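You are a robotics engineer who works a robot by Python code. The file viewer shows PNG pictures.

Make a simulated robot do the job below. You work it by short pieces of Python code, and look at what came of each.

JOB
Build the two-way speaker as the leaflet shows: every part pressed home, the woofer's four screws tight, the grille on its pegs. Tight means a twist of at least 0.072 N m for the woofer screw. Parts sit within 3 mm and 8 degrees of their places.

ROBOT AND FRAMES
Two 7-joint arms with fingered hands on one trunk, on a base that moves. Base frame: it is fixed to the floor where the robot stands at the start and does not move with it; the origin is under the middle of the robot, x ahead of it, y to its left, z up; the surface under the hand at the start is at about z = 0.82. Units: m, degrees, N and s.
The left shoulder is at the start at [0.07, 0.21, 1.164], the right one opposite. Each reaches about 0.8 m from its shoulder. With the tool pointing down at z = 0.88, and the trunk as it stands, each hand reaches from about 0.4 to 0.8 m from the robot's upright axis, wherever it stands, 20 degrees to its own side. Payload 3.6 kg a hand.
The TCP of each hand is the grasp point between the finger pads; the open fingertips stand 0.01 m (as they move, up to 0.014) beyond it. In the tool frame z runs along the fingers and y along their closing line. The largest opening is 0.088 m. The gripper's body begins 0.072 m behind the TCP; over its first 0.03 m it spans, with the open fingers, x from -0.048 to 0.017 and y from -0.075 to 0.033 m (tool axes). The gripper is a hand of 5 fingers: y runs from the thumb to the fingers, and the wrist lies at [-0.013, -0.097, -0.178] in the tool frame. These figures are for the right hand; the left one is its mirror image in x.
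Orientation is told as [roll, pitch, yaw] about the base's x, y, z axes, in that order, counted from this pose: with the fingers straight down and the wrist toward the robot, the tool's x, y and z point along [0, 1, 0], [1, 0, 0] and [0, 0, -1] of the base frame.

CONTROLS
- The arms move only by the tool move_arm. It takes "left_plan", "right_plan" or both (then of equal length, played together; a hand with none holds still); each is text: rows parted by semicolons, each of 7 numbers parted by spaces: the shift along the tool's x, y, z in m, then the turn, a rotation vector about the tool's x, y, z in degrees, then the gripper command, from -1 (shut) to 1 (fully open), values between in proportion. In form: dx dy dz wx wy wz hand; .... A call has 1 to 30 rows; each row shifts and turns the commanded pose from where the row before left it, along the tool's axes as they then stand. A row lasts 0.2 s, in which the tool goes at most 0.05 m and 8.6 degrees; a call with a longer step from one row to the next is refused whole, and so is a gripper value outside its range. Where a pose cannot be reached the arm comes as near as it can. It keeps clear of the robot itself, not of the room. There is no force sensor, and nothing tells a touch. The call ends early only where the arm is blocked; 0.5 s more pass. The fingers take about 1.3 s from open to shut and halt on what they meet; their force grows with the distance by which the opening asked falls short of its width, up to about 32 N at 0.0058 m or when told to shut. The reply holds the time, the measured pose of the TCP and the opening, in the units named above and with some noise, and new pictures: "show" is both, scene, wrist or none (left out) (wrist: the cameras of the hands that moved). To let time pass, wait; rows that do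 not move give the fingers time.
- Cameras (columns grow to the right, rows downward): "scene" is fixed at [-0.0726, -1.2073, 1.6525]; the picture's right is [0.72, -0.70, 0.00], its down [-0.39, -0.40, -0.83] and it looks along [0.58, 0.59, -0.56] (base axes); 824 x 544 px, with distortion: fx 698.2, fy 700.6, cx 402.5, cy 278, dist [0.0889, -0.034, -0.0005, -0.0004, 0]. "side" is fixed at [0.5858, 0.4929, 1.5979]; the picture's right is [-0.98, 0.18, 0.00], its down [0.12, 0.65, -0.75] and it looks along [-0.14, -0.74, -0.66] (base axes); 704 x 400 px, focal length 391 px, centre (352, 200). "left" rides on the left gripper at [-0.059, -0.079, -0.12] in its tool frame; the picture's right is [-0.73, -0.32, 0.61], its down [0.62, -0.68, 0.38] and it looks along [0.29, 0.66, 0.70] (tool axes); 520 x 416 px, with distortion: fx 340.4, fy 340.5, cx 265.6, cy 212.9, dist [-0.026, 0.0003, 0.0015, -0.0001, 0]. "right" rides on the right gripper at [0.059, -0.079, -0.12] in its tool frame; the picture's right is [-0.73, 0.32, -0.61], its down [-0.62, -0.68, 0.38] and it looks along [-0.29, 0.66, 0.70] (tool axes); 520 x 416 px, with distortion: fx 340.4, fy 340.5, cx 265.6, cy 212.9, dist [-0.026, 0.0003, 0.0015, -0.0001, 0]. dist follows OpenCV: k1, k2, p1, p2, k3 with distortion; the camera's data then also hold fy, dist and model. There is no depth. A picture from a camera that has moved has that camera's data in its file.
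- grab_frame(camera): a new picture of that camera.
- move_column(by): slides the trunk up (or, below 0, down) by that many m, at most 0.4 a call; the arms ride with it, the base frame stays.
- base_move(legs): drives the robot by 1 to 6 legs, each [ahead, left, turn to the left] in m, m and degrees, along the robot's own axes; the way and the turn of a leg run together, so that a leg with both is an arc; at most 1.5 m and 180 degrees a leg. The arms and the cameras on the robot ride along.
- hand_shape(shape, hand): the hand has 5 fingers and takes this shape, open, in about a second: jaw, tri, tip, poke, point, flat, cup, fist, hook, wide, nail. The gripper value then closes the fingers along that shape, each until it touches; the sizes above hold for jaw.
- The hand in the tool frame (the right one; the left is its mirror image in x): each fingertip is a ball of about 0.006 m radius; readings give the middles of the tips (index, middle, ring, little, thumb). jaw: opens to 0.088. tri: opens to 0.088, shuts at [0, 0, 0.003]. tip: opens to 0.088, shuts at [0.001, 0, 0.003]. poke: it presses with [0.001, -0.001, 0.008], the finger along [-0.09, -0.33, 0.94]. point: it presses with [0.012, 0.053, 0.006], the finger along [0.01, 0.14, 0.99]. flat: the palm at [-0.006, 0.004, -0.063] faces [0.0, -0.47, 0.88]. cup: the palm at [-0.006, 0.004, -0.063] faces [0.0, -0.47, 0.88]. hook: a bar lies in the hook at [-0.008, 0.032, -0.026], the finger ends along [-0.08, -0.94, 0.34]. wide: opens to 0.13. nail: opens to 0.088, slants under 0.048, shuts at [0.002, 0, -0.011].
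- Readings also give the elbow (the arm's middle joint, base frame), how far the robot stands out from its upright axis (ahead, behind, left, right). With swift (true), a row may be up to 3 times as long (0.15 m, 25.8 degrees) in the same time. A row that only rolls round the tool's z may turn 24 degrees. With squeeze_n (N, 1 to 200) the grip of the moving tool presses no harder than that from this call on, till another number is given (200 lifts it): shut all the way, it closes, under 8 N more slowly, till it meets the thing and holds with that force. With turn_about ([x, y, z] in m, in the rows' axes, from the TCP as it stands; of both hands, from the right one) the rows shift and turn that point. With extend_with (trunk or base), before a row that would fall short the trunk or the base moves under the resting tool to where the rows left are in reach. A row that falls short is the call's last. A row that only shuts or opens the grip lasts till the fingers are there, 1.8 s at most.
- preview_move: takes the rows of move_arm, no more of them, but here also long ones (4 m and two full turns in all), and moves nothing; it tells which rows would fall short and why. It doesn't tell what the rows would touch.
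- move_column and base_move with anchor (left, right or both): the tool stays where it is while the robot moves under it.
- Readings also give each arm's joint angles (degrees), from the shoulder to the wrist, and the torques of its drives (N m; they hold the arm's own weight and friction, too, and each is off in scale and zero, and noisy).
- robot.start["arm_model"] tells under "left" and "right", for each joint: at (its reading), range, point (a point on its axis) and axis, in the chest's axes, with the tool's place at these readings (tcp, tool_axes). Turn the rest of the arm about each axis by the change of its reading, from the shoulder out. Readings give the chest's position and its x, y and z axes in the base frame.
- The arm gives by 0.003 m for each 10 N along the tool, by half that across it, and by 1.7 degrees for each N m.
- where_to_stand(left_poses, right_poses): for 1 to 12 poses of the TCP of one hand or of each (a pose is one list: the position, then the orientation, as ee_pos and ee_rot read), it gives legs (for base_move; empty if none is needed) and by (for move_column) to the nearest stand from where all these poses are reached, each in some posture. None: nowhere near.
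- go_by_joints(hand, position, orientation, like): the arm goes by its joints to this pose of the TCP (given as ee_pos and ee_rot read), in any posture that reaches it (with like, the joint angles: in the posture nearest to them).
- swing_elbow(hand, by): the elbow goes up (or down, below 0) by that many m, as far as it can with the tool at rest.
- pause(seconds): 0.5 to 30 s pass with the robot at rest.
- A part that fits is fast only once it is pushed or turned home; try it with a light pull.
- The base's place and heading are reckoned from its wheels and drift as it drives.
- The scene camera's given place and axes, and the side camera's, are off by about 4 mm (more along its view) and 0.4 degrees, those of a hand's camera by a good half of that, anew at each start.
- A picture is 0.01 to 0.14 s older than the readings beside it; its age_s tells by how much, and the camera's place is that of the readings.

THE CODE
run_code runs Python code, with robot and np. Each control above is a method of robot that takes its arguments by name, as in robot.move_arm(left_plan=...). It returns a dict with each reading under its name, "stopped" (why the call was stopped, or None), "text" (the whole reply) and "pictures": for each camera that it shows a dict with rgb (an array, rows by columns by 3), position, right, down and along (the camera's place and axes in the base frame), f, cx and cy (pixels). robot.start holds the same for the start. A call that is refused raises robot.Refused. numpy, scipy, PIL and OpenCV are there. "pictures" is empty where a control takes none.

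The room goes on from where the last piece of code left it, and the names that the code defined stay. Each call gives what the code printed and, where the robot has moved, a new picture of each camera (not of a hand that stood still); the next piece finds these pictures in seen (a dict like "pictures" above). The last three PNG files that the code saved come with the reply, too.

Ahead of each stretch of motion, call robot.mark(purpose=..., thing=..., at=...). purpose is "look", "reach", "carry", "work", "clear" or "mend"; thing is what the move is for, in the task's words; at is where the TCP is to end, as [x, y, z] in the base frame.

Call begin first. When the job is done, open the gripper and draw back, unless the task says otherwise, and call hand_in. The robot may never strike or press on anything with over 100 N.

Request:
begin()

```text
The code runs in /workdir/runs/start0.
time_s: 0.0
left_ee_pos: [0.5534, -0.02, 1.1505]
left_ee_rot: [0.2, 0.2, 0.1]
left_width: 0.0878
left_shape: jaw
left_fingertips: [[-0.0049, 0.0491, 0.0017], [0.0089, 0.0505, 0.0032], [0.0227, 0.05, -0.0002], [0.0354, 0.0477, -0.016], [0.0, -0.0497, 0.0013]]
left_joint angles: [118.4, 15.1, -96.7, 87.9, 81.8, -80.9, 74.0]
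left_joint torques: [18.17, 1.21, 4.32, -1.88, -0.46, 0.14, 0.12]
left_elbow: [0.3381, 0.262, 1.3067]
right_ee_pos: [0.4059, -0.404, 1.1675]
right_ee_rot: [0.1, 0.0, 0.0]
right_width: 0.0878
right_shape: jaw
right_fingertips: [[0.0047, 0.0492, 0.0017], [-0.0092, 0.05, 0.0032], [-0.0234, 0.0505, 0.0], [-0.0352, 0.0481, -0.016], [0.0, -0.05, 0.0009]]
right_joint angles: [32.3, 111.7, -9.5, 116.9, 103.9, -68.0, 23.3]
right_joint torques: [3.8, 8.6, 5.26, -2.21, -0.14, 0.46, 0.01]
right_elbow: [0.036, -0.4969, 1.275]
trunk travel left (down, up): [-0.7, 0.24]
robot x, y, heading: [0.0051, 0.002, -0.2]
stands out: [0.618, 0.267, 0.323, 0.572]
chest position: [0.0021, -0.0011, 1.1637]
chest axes: [[1.0, 0.0, -0.0022], [0.0, 1.0, 0.0015], [0.0022, -0.0015, 1.0]]
at 0 s; pictures: scene, right, left, side
```

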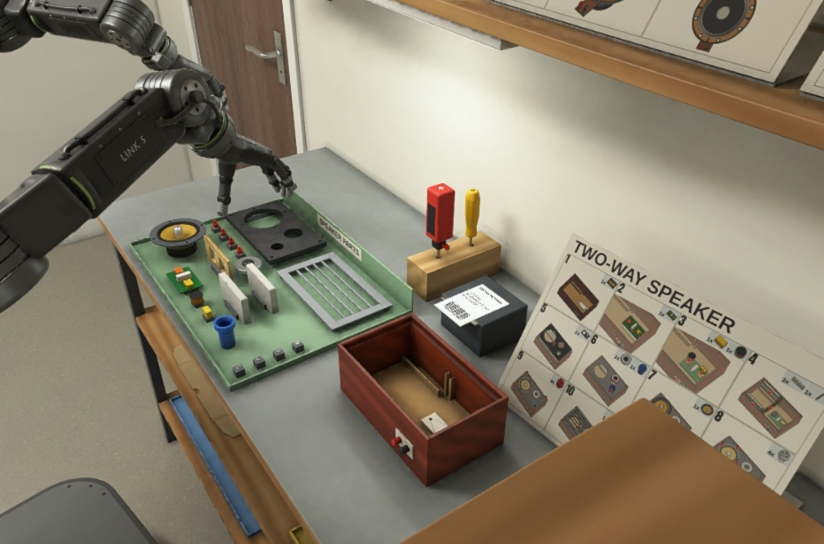

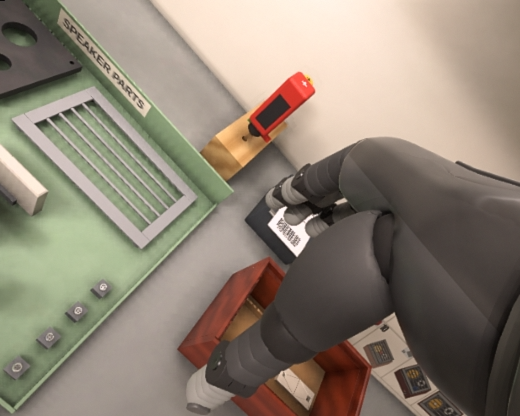

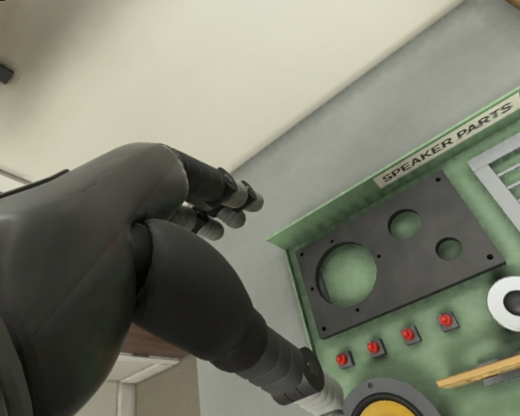

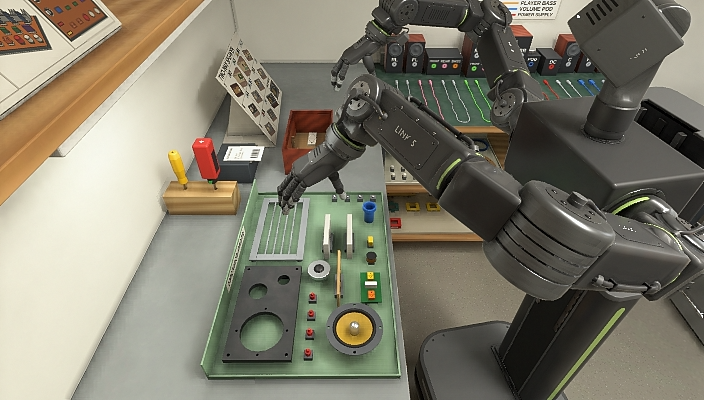

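```python
import numpy as np, cv2, json
from PIL import Image
print(robot.start.keys())
for k,v in robot.start['pictures'].items():
    print(k,{kk:(vv if kk!='rgb' else vv.shape) for kk,vv in v.items()})
print(robot.start['arm_model'])
def crop(img,box,s,name):
    im=Image.fromarray(img).crop(box)
    im=im.resize((int(im.width*s),int(im.height*s)),Image.BICUBIC)
    im.save(name)
P=robot.start['pictures']
crop(P['scene']['rgb'],(490,220,824,544),4,'a.png')
crop(P['scene']['rgb'],(120,170,440,410),4,'b.png')
crop(P['side']['rgb'],(150,90,430,400),4,'c.png')
```

```text
dict_keys(['stopped', 'text', 'time_s', 'left_ee_pos', 'left_ee_rot', 'left_width', 'left_shape', 'left_fingertips', 'left_joint angles', 'left_joint torques', 'left_elbow', 'right_ee_pos', 'right_ee_rot', 'right_width', 'right_shape', 'right_fingertips', 'right_joint angles', 'right_joint torques', 'right_elbow', 'trunk travel left (down, up)', 'robot x, y, heading', 'stands out', 'chest position', 'chest axes', 'pictures', 'arm_model'])
scene {'position': array([-0.0726, -1.2073,  1.6525]), 'right': array([ 0.716 , -0.6981,  0.    ]), 'down': array([-0.39  , -0.4   , -0.8294]), 'along': array([ 0.579 ,  0.5938, -0.5587]), 'f': 698.2, 'cx': 402.5, 'cy': 278.0, 'fy': 700.6, 'dist': array([ 0.0889, -0.034 , -0.0005, -0.0004,  0.    ]), 'model': 'radial', 'age_s': 0.053, 'rgb': (544, 824, 3)}
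right {'position': array([ 0.3292, -0.344 ,  1.2891]), 'right': array([ 0.3235, -0.7267,  0.606 ]), 'down': array([-0.6804, -0.6237, -0.3847]), 'along': array([ 0.6576, -0.288 , -0.6963]), 'f': 340.4, 'cx': 265.6, 'cy': 212.9, 'fy': 340.5, 'dist': array([-0.026 ,  0.0003,  0.0015, -0.0001,  0.    ]), 'model': 'radial', 'age_s': 0.02, 'rgb': (416, 520, 3)}
left {'position': array([ 0.4735, -0.0793,  1.2708]), 'right': array([-0.3232, -0.7261, -0.6068]), 'down': array([-0.6836,  0.6225, -0.3809]), 'along': array([ 0.6543,  0.2918, -0.6976]), 'f': 340.4, 'cx': 265.6, 'cy': 212.9, 'fy': 340.5, 'dist': array([-0.026 ,  0.0003,  0.0015, -0.0001,  0.    ]), 'model': 'radial', 'age_s': 0.022, 'rgb': (416, 520, 3)}
side {'position': array([0.5858, 0.4929, 1.5979]), 'right': array([-0.9833,  0.1819,  0.    ]), 'down': array([ 0.1203,  0.6504, -0.75  ]), 'along': array([-0.1364, -0.7375, -0.6615]), 'f': 390.7, 'cx': 352.0, 'cy': 200.0, 'age_s': 0.117, 'rgb': (400, 704, 3)}
{'left': {'at': [118.37, 15.08, -96.66, 87.9, 81.84, -80.87, 74.02], 'range': [[-66.0, 170.0], [-23.0, 147.0], [-147.0, 147.0], [2.0, 144.0], [-164.0, 164.0], [-81.0, 81.0], [-172.0, 172.0]], 'point': [[0.0674, 0.1441, 0.0001], [0.0674, 0.212, 0.0], [0.1455, 0.236, 0.0424], [0.336, 0.2641, 0.1419], [0.3895, 0.1843, 0.1589], [0.4516, -0.0036, 0.1668], [0.4848, -0.0037, 0.1229]], 'axis': [[0.0, -1.0, 0.0015], [-0.4772, 0.0013, 0.8788], [-0.8486, -0.2608, -0.4604], [0.4474, 0.1107, -0.8874], [-0.3133, 0.9488, -0.0396], [-0.7657, -0.277, -0.5805], [-0.6043, 0.0009, 0.7967]], 'slides': [False, False, False, False, False, False, False], 'tcp': [0.549, -0.0164, -0.0107], 'tool_axes': [[-0.0009, 1.0, -0.0019], [1.0, 0.0009, 0.0032], [0.0032, -0.0019, -1.0]]}, 'right': {'at': [32.32, 111.67, -9.46, 116.9, 103.86, -67.96,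 23.27], 'range': [[-66.0, 170.0], [-23.0, 147.0], [-147.0, 147.0], [2.0, 144.0], [-164.0, 164.0], [-81.0, 81.0], [-172.0, 172.0]], 'point': [[0.0674, -0.1406, 0.0005], [0.0674, -0.2086, 0.0006], [0.0492, -0.2941, 0.0294], [0.0333, -0.4953, 0.1083], [0.1245, -0.486, 0.1418], [0.3037, -0.4134, 0.1844], [0.337, -0.4135, 0.1406]], 'axis': [[0.0, -1.0, 0.0015], [-0.8439, -0.0008, -0.5366], [-0.1982, -0.9289, 0.313], [-0.3531, 0.3655, 0.8612], [0.9051, 0.3666, 0.2155], [0.3147, -0.9182, 0.2406], [0.6048, -0.0014, -0.7964]], 'slides': [False, False, False, False, False, False, False], 'tcp': [0.4013, -0.4011, 0.0069], 'tool_axes': [[0.0, 1.0, -0.0018], [1.0, 0.0, 0.0037], [0.0037, -0.0018, -1.0]]}}
at 0 s; pictures: a.png, b.png, c.png
```

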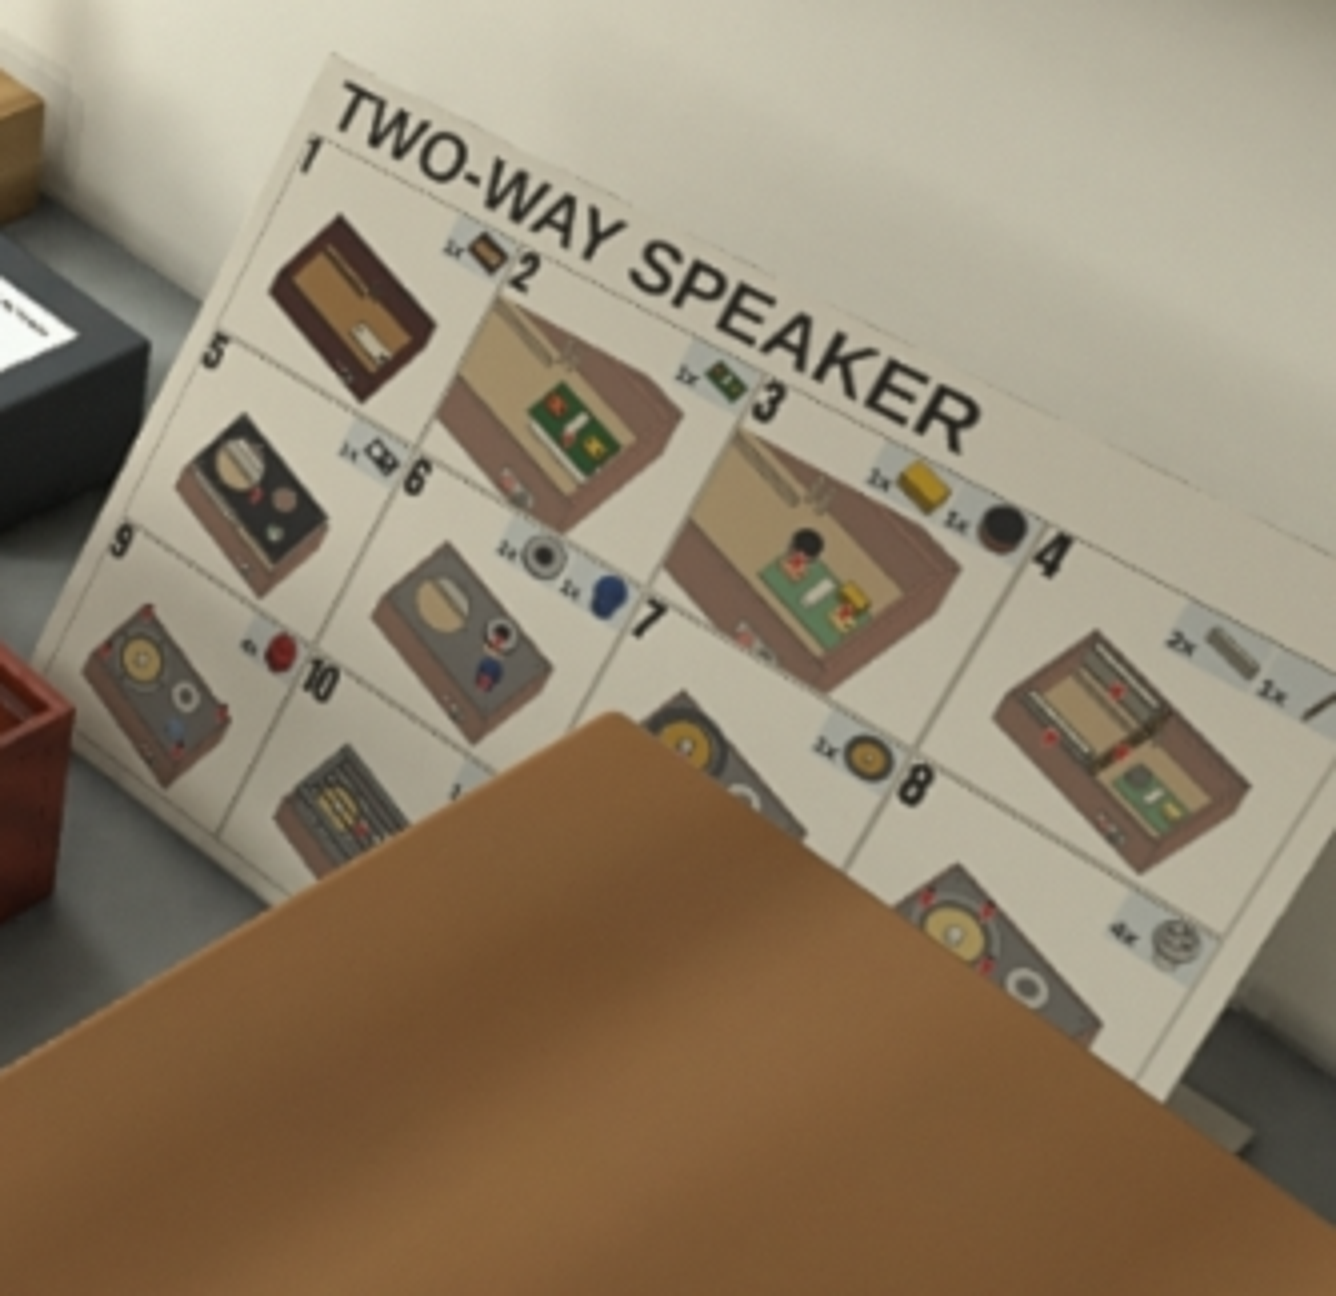

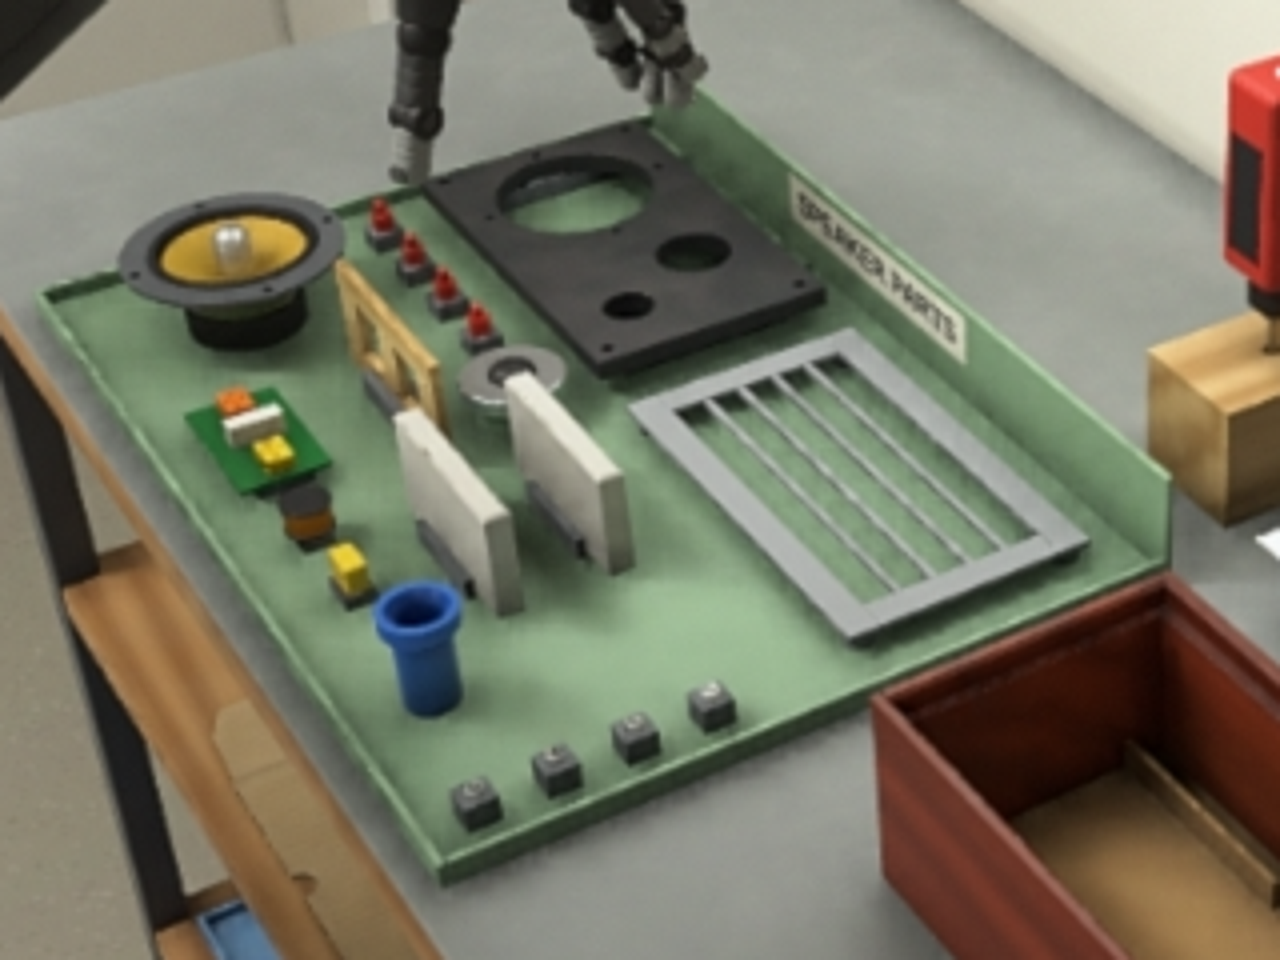

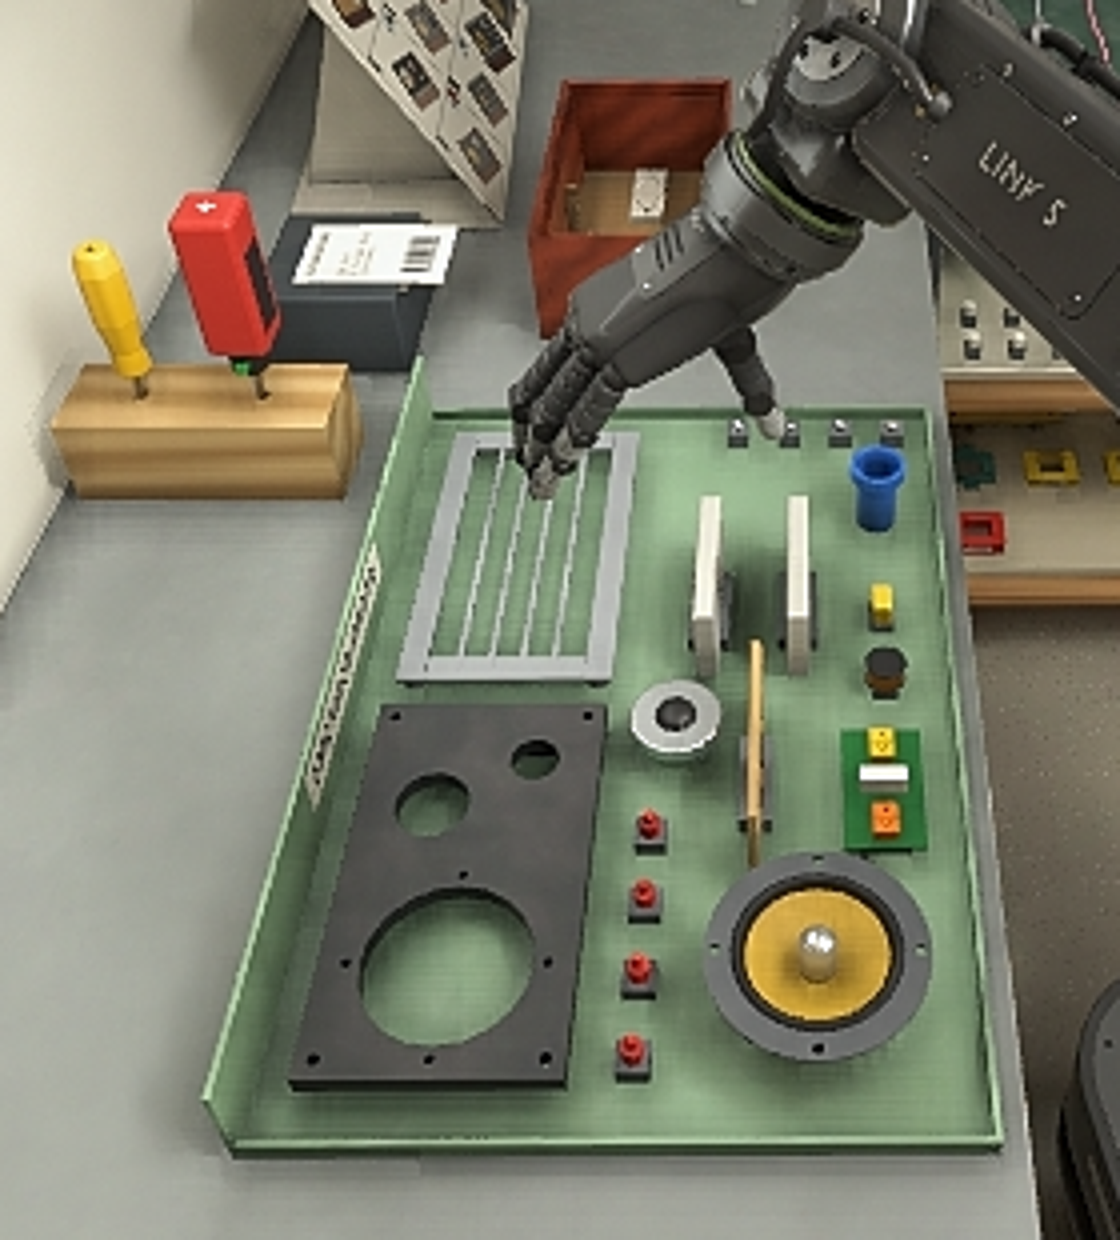

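```python
import time
def avg(cam,n=6):
    fr=[]
    for i in range(n):
        r=robot.grab_frame(camera=cam)
        p=r['pictures'][cam]
        fr.append(p['rgb'].astype(np.float32))
    q=dict(p); q['rgb']=np.clip(np.mean(fr,0)+.5,0,255).astype(np.uint8); q['t']=r.get('time_s')
    return q
r=robot.grab_frame(camera='scene'); print(r.keys(), r['text'])
A0={c:avg(c,8) for c in ['scene','side','left','right']}
def crop(img,box,s,name,grid=0):
    if isinstance(img,dict): img=img['rgb']
    im=Image.fromarray(img).crop(box)
    im=im.resize((int(im.width*s),int(im.height*s)),Image.LANCZOS)
    if grid:
        from PIL import ImageDraw
        d=ImageDraw.Draw(im)
        for x in range((box[0]//grid+1)*grid,box[2],grid):
            X=(x+0.5-box[0])*s
            d.line([(X,0),(X,8)],fill=(0,255,255)); d.text((X+2,8),str(x),fill=(0,255,255))
        for y in range((box[1]//grid+1)*grid,box[3],grid):
            Y=(y+0.5-box[1])*s
            d.line([(0,Y),(8,Y)],fill=(0,255,255)); d.text((10,Y-5),str(y),fill=(0,255,255))
    im.save(name)
crop(A0['scene'],(330,300,520,495),7,'a.png',10)
crop(A0['scene'],(395,170,535,365),7,'b.png',10)
crop(A0['right'],(0,0,520,416),2.8,'c.png',20)
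print(A0['scene']['t'],A0['right']['t'])
```

```text
dict_keys(['stopped', 'text', 'taken', 'pictures']) taken
None None
at 0 s; pictures: a.png, b.png, c.png
```

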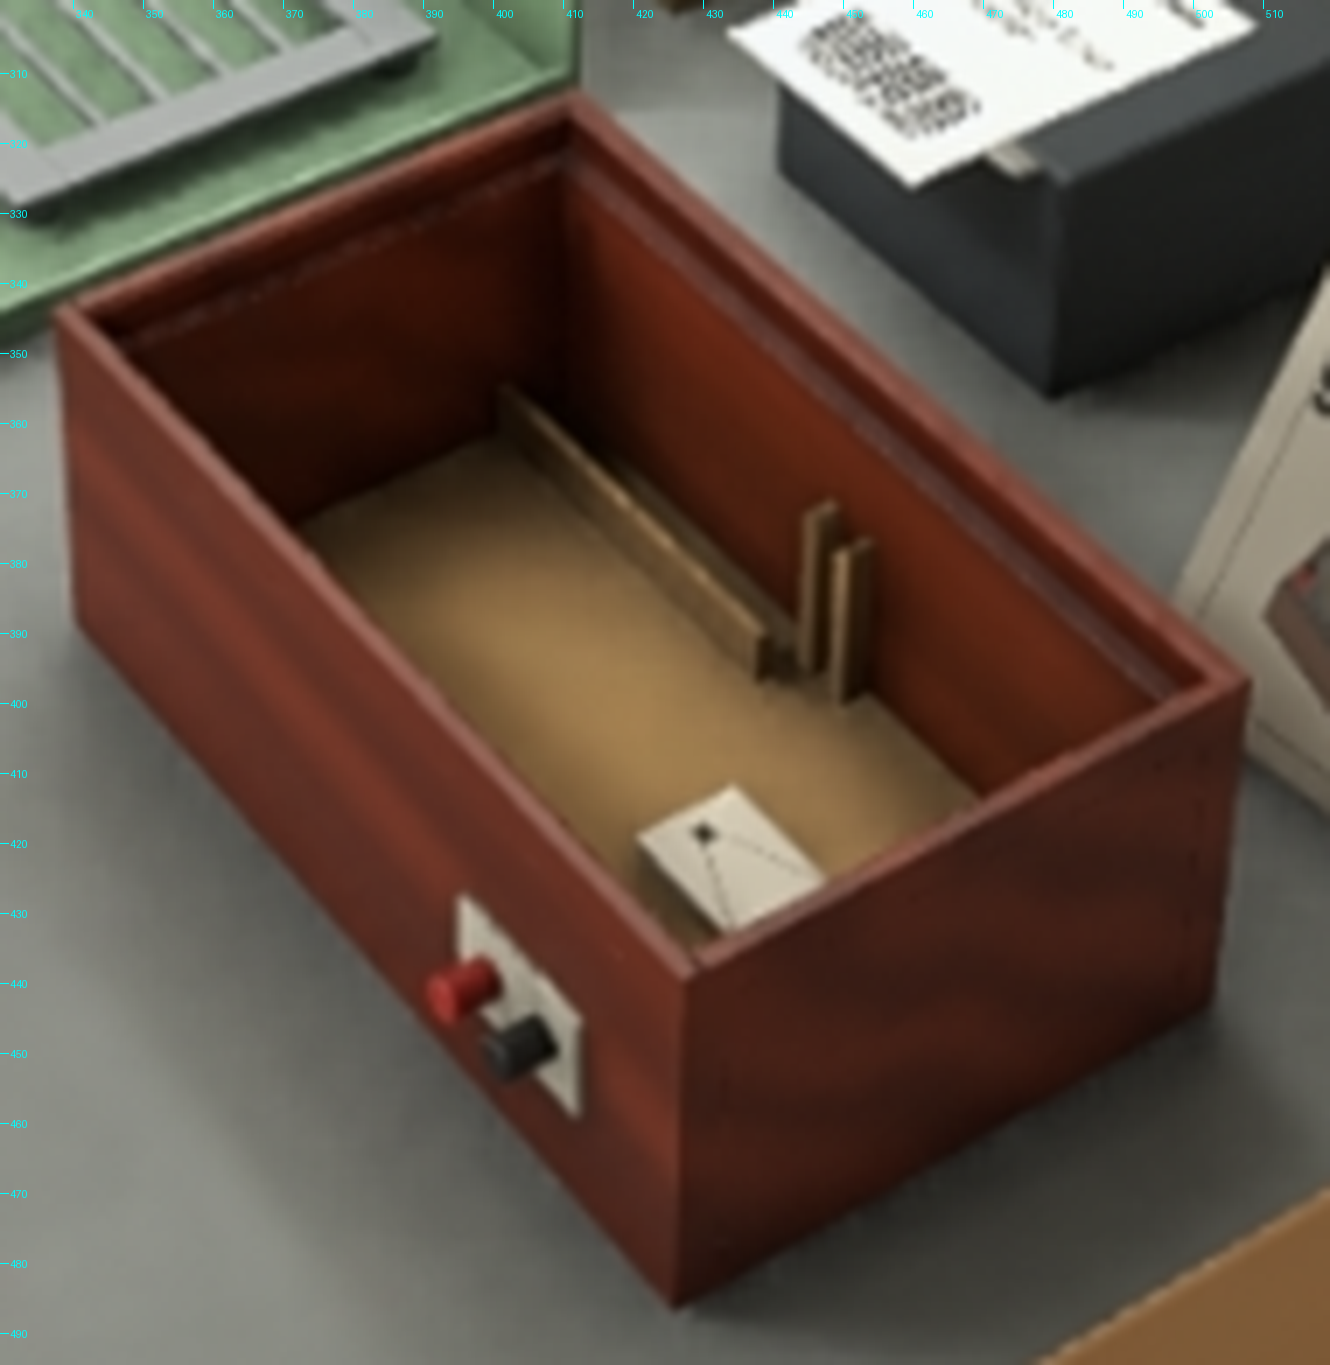

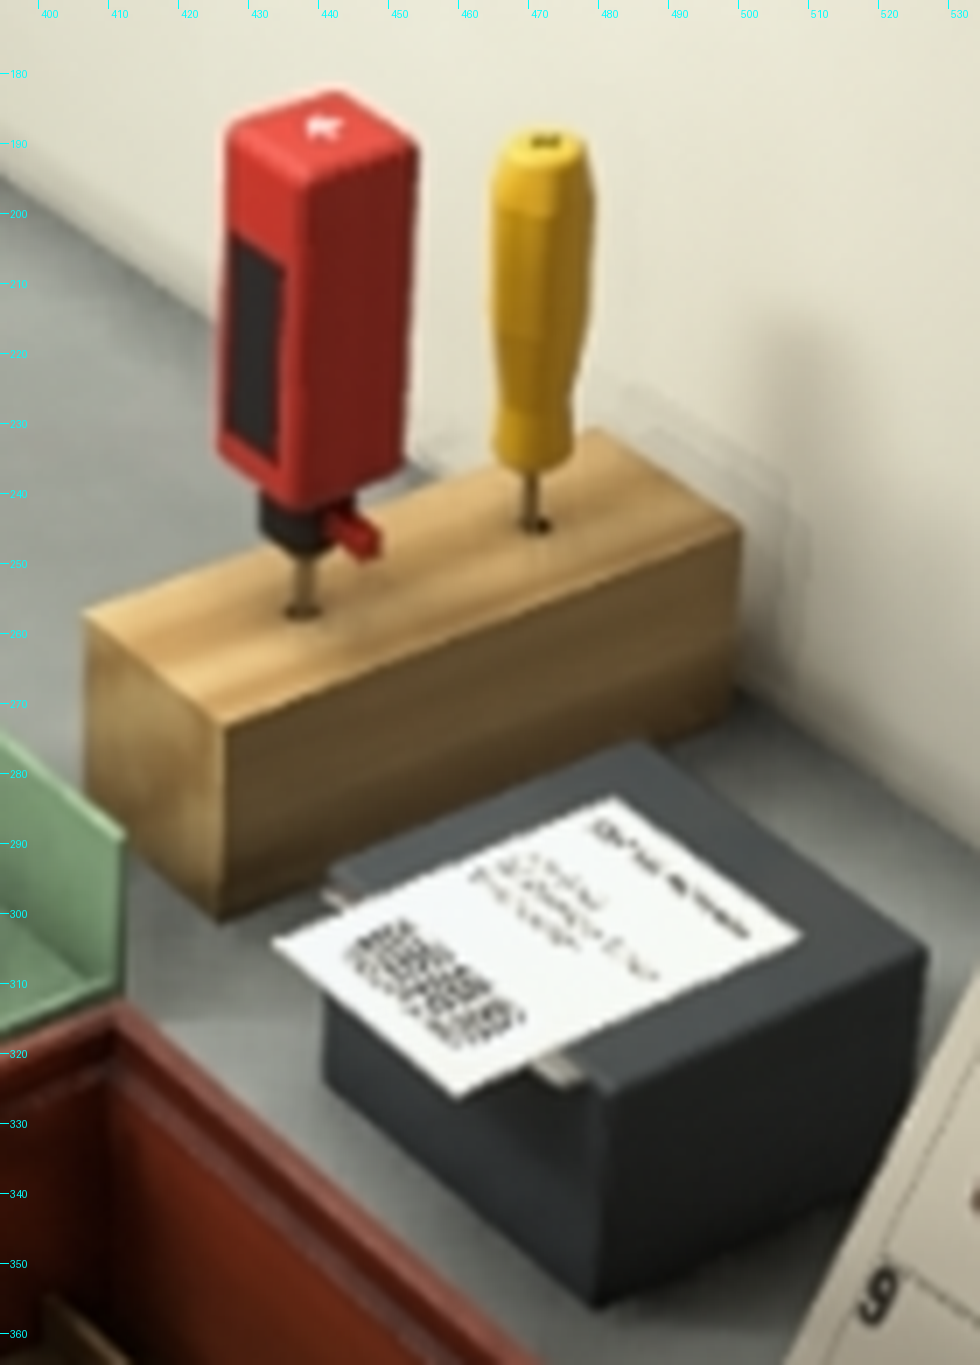

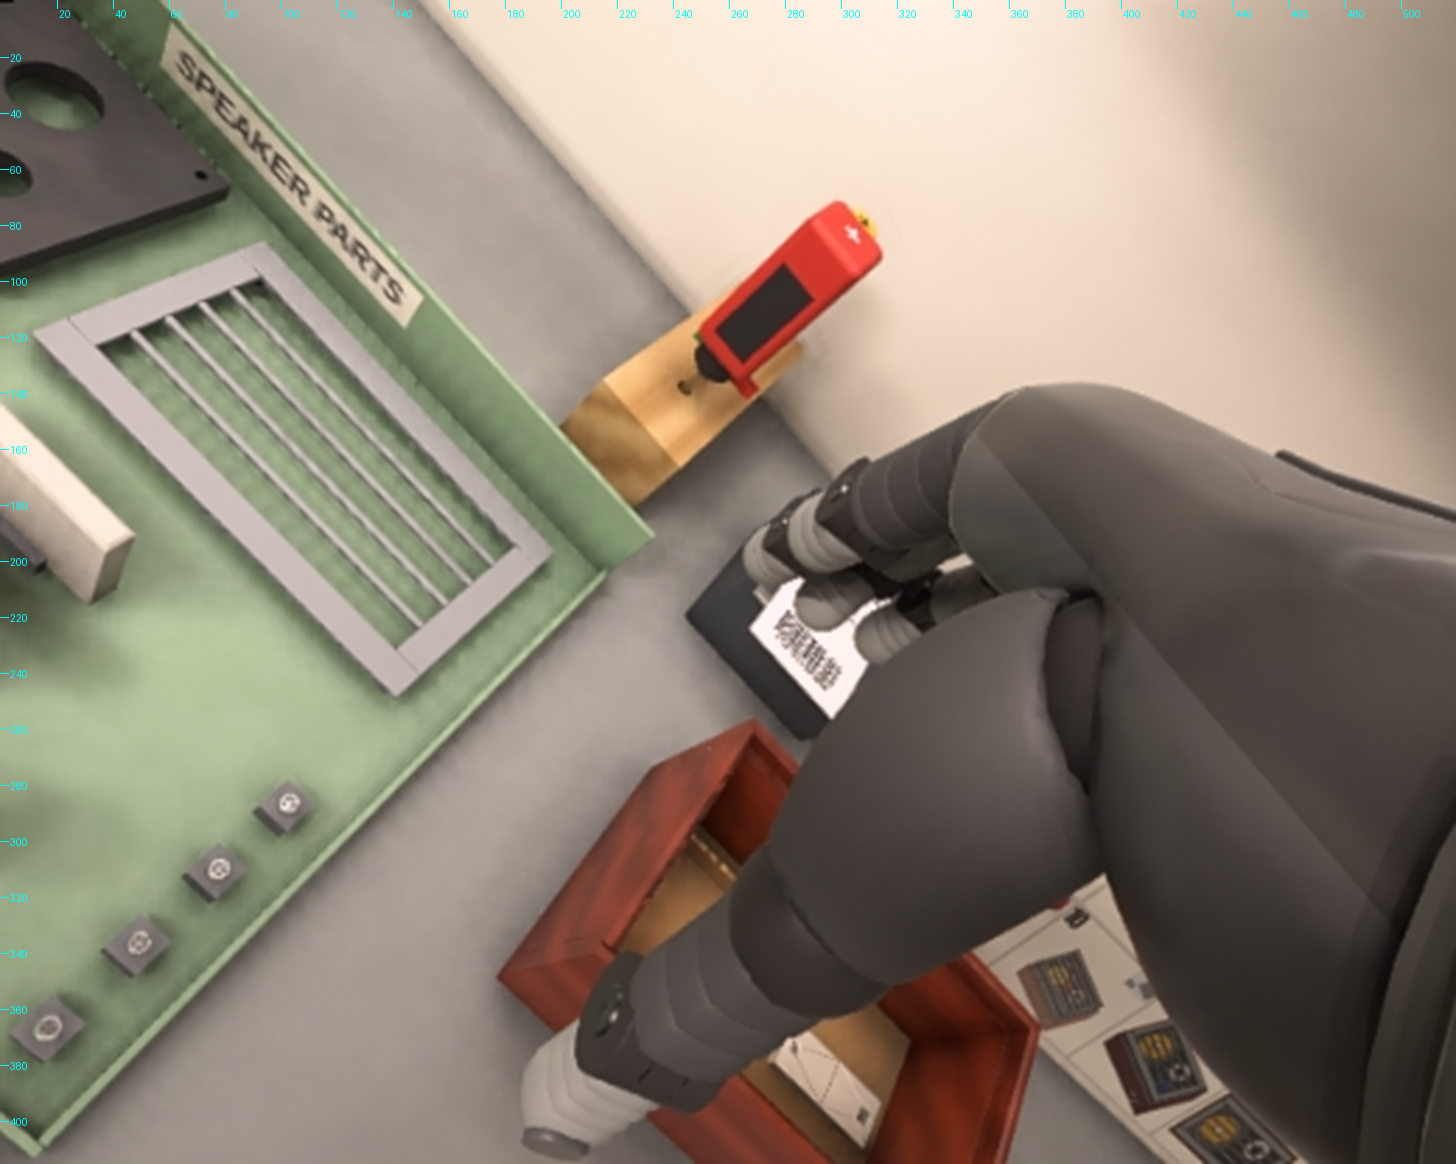

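```python
from scipy.spatial.transform import Rotation as Rot
def camK(p):
    fy=p.get('fy',p['f'])
    K=np.array([[p['f'],0,p['cx']],[0,fy,p['cy']],[0,0,1.]])
    d=np.array(p.get('dist',np.zeros(5)),float)
    R=np.array([p['right'],p['down'],p['along']],float)
    U,S,Vt=np.linalg.svd(R); R=U@Vt
    return K,d,R,np.array(p['position'],float)
def proj(p,X):
    K,d,R,c=camK(p); X=np.atleast_2d(np.array(X,float))
    Xc=(X-c)@R.T
    uv,_=cv2.projectPoints(Xc,np.zeros(3),np.zeros(3),K,d)
    return uv.reshape(-1,2)
def ray(p,uv):
    K,d,R,c=camK(p)
    n=cv2.undistortPoints(np.array(uv,float).reshape(-1,1,2),K,d).reshape(-1,2)
    v=np.c_[n,np.ones(len(n))]@R
    return c,v/np.linalg.norm(v,axis=1,keepdims=True)
def onz(p,uv,z):
    c,v=ray(p,uv); t=(z-c[2])/v[:,2]
    X=c+v*t[:,None]
    return X[0] if len(X)==1 else X
def tri(obs):
    A=np.zeros((3,3));b=np.zeros(3)
    for p,uv in obs:
        c,v=ray(p,uv); v=v[0]; M=np.eye(3)-np.outer(v,v); A+=M;b+=M@c
    X=np.linalg.solve(A,b)
    return X,[np.round(proj(p,X)[0]-np.array(uv),1) for p,uv in obs]
np.set_printoptions(precision=4,suppress=True,linewidth=160)
# leaflet rectification
src=np.float32([[490+312/4,220+132/4],[490+1336/4,220+700/4],[490+1213/4,220+938/4],[490+130/4,220+520/4]])
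src=np.float32([[490+312/4,220+132/4],[490+1040/4,220+522/4],[490+845/4,220+862/4],[490+130/4,220+520/4]])
src=np.float32([[568,253],[750,350.5],[718.5,409],[548,304.5]])
dst=np.float32([[40,100],[1120,100],[1120,400],[40,400]])
H=cv2.getPerspectiveTransform(src,dst)
w=cv2.warpPerspective(A0['scene']['rgb'],H,(1560,1050),flags=cv2.INTER_LANCZOS4)
Image.fromarray(w).save('a.png')
crop(A0['side'],(195,185,410,385),6.5,'b.png',10)
crop(A0['left'],(260,100,520,416),4.5,'c.png',10)
```

```text
at 0 s; pictures: a.png, b.png, c.png
```

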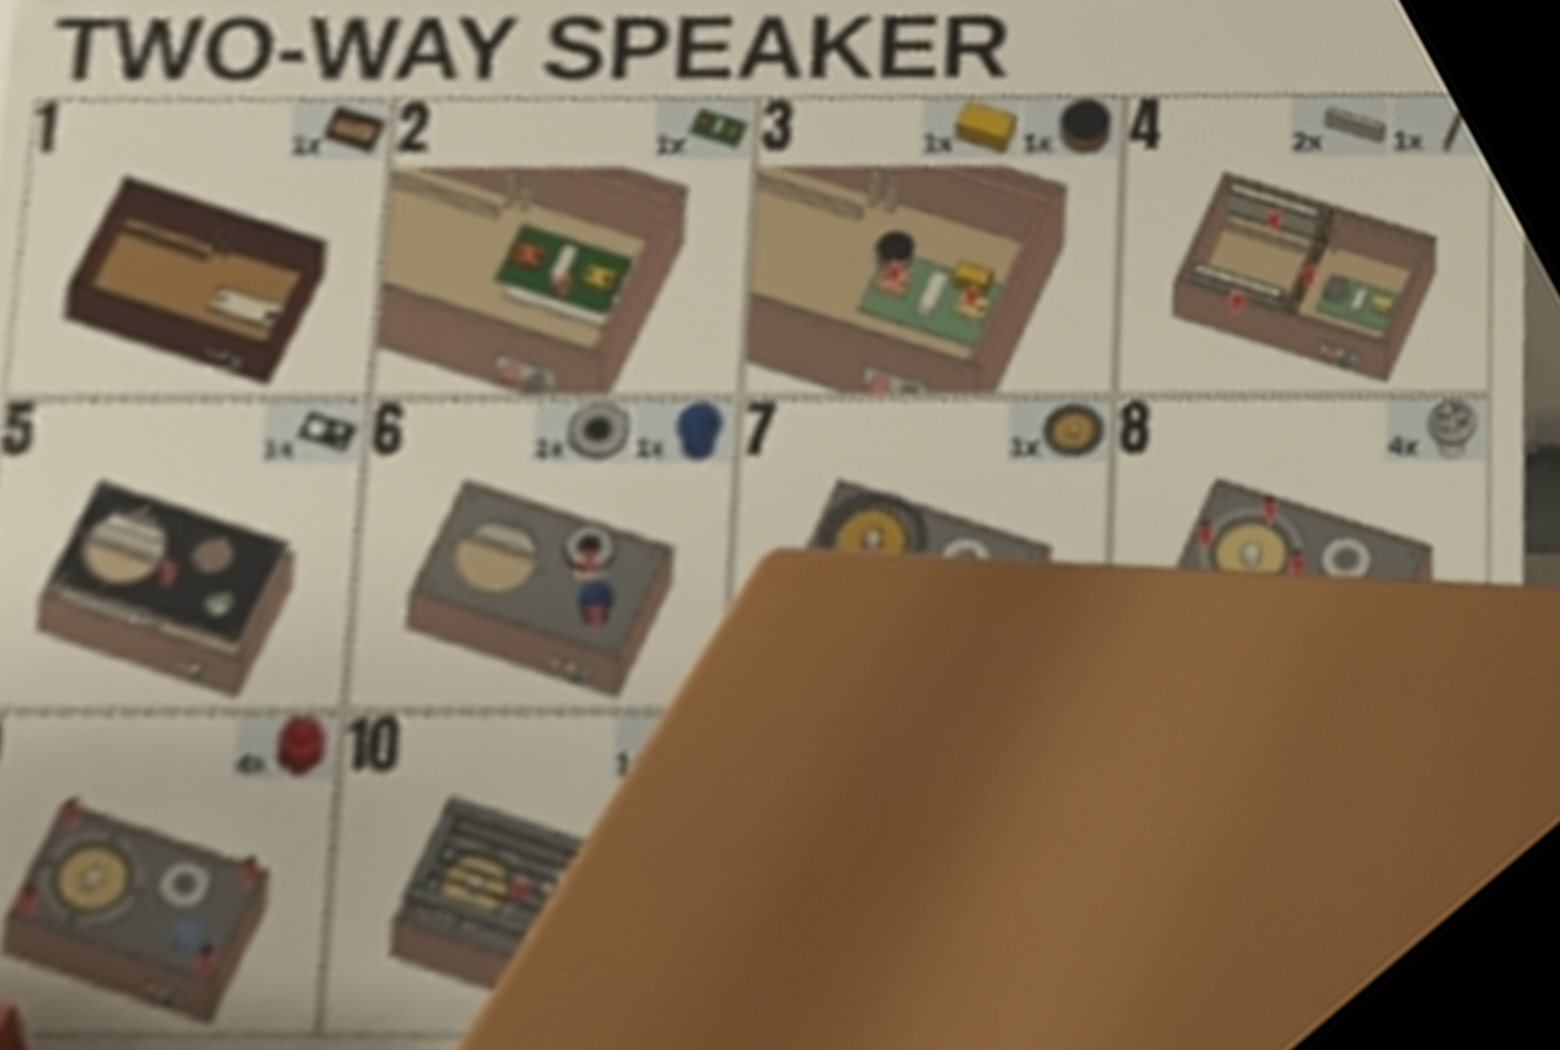

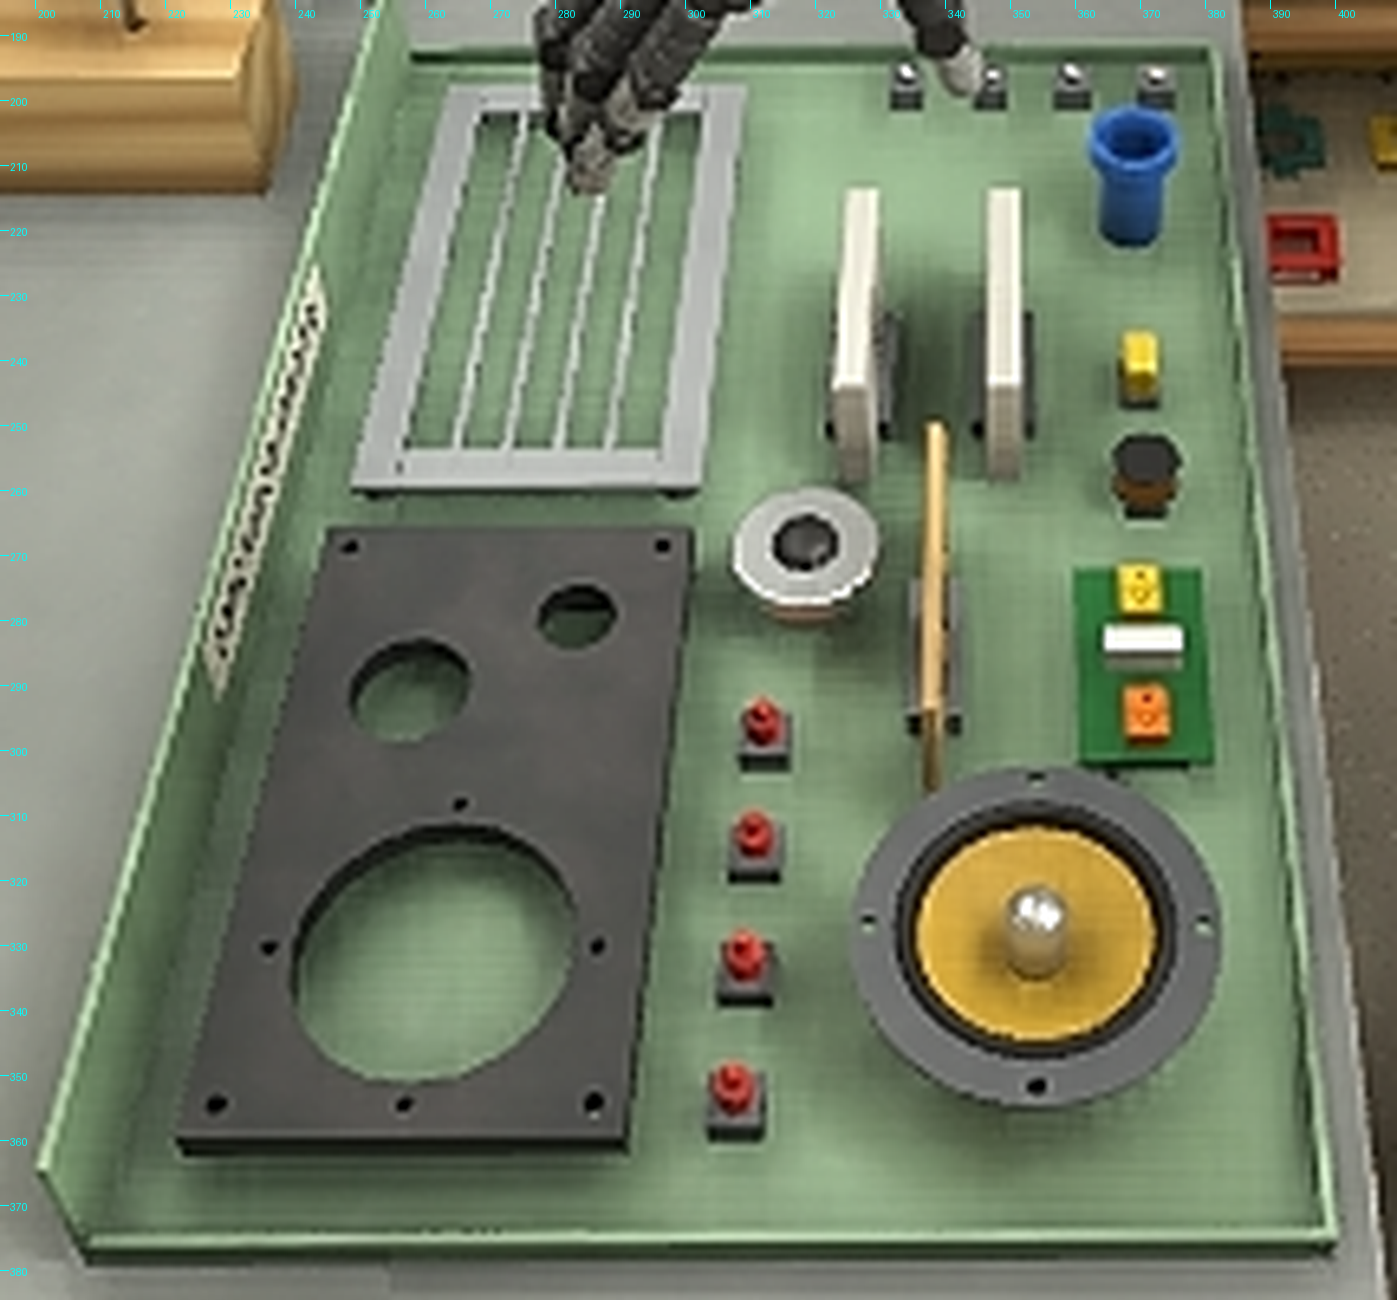

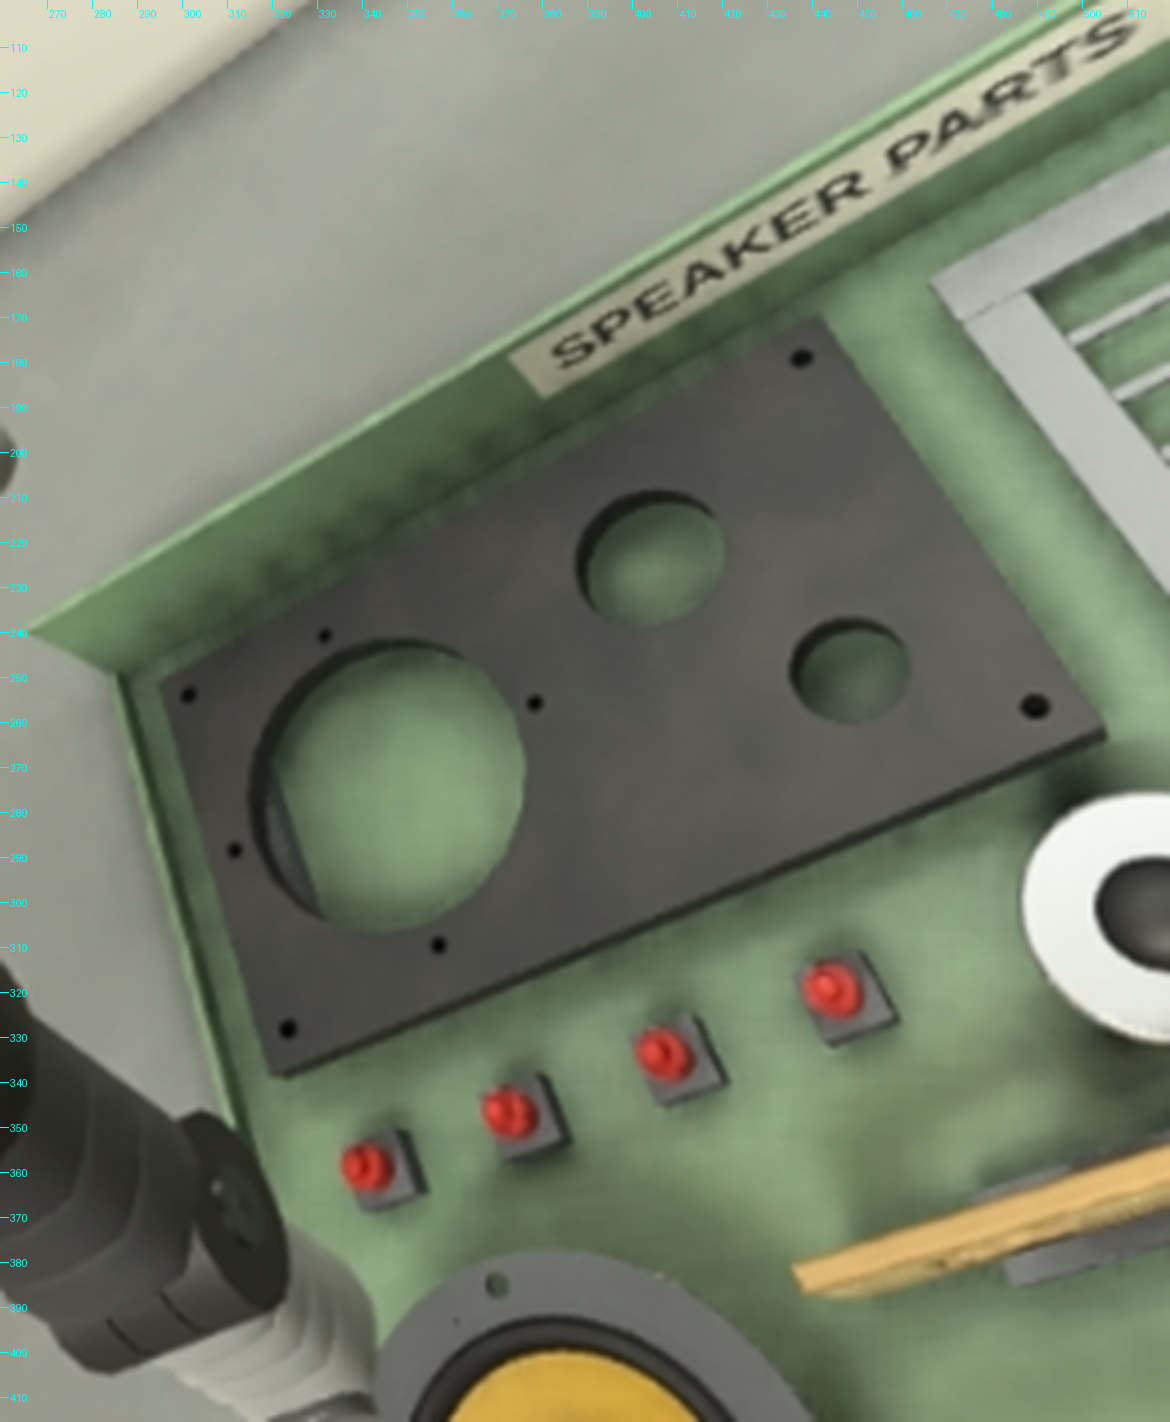

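```python
crop(A0['scene'],(140,190,335,300),7.5,'a.png',10)
crop(A0['scene'],(155,245,320,395),8.5,'b.png',10)
crop(A0['side'],(155,100,345,220),7.5,'c.png',10)
```

```text
at 0 s; pictures: a.png, b.png, c.png
```

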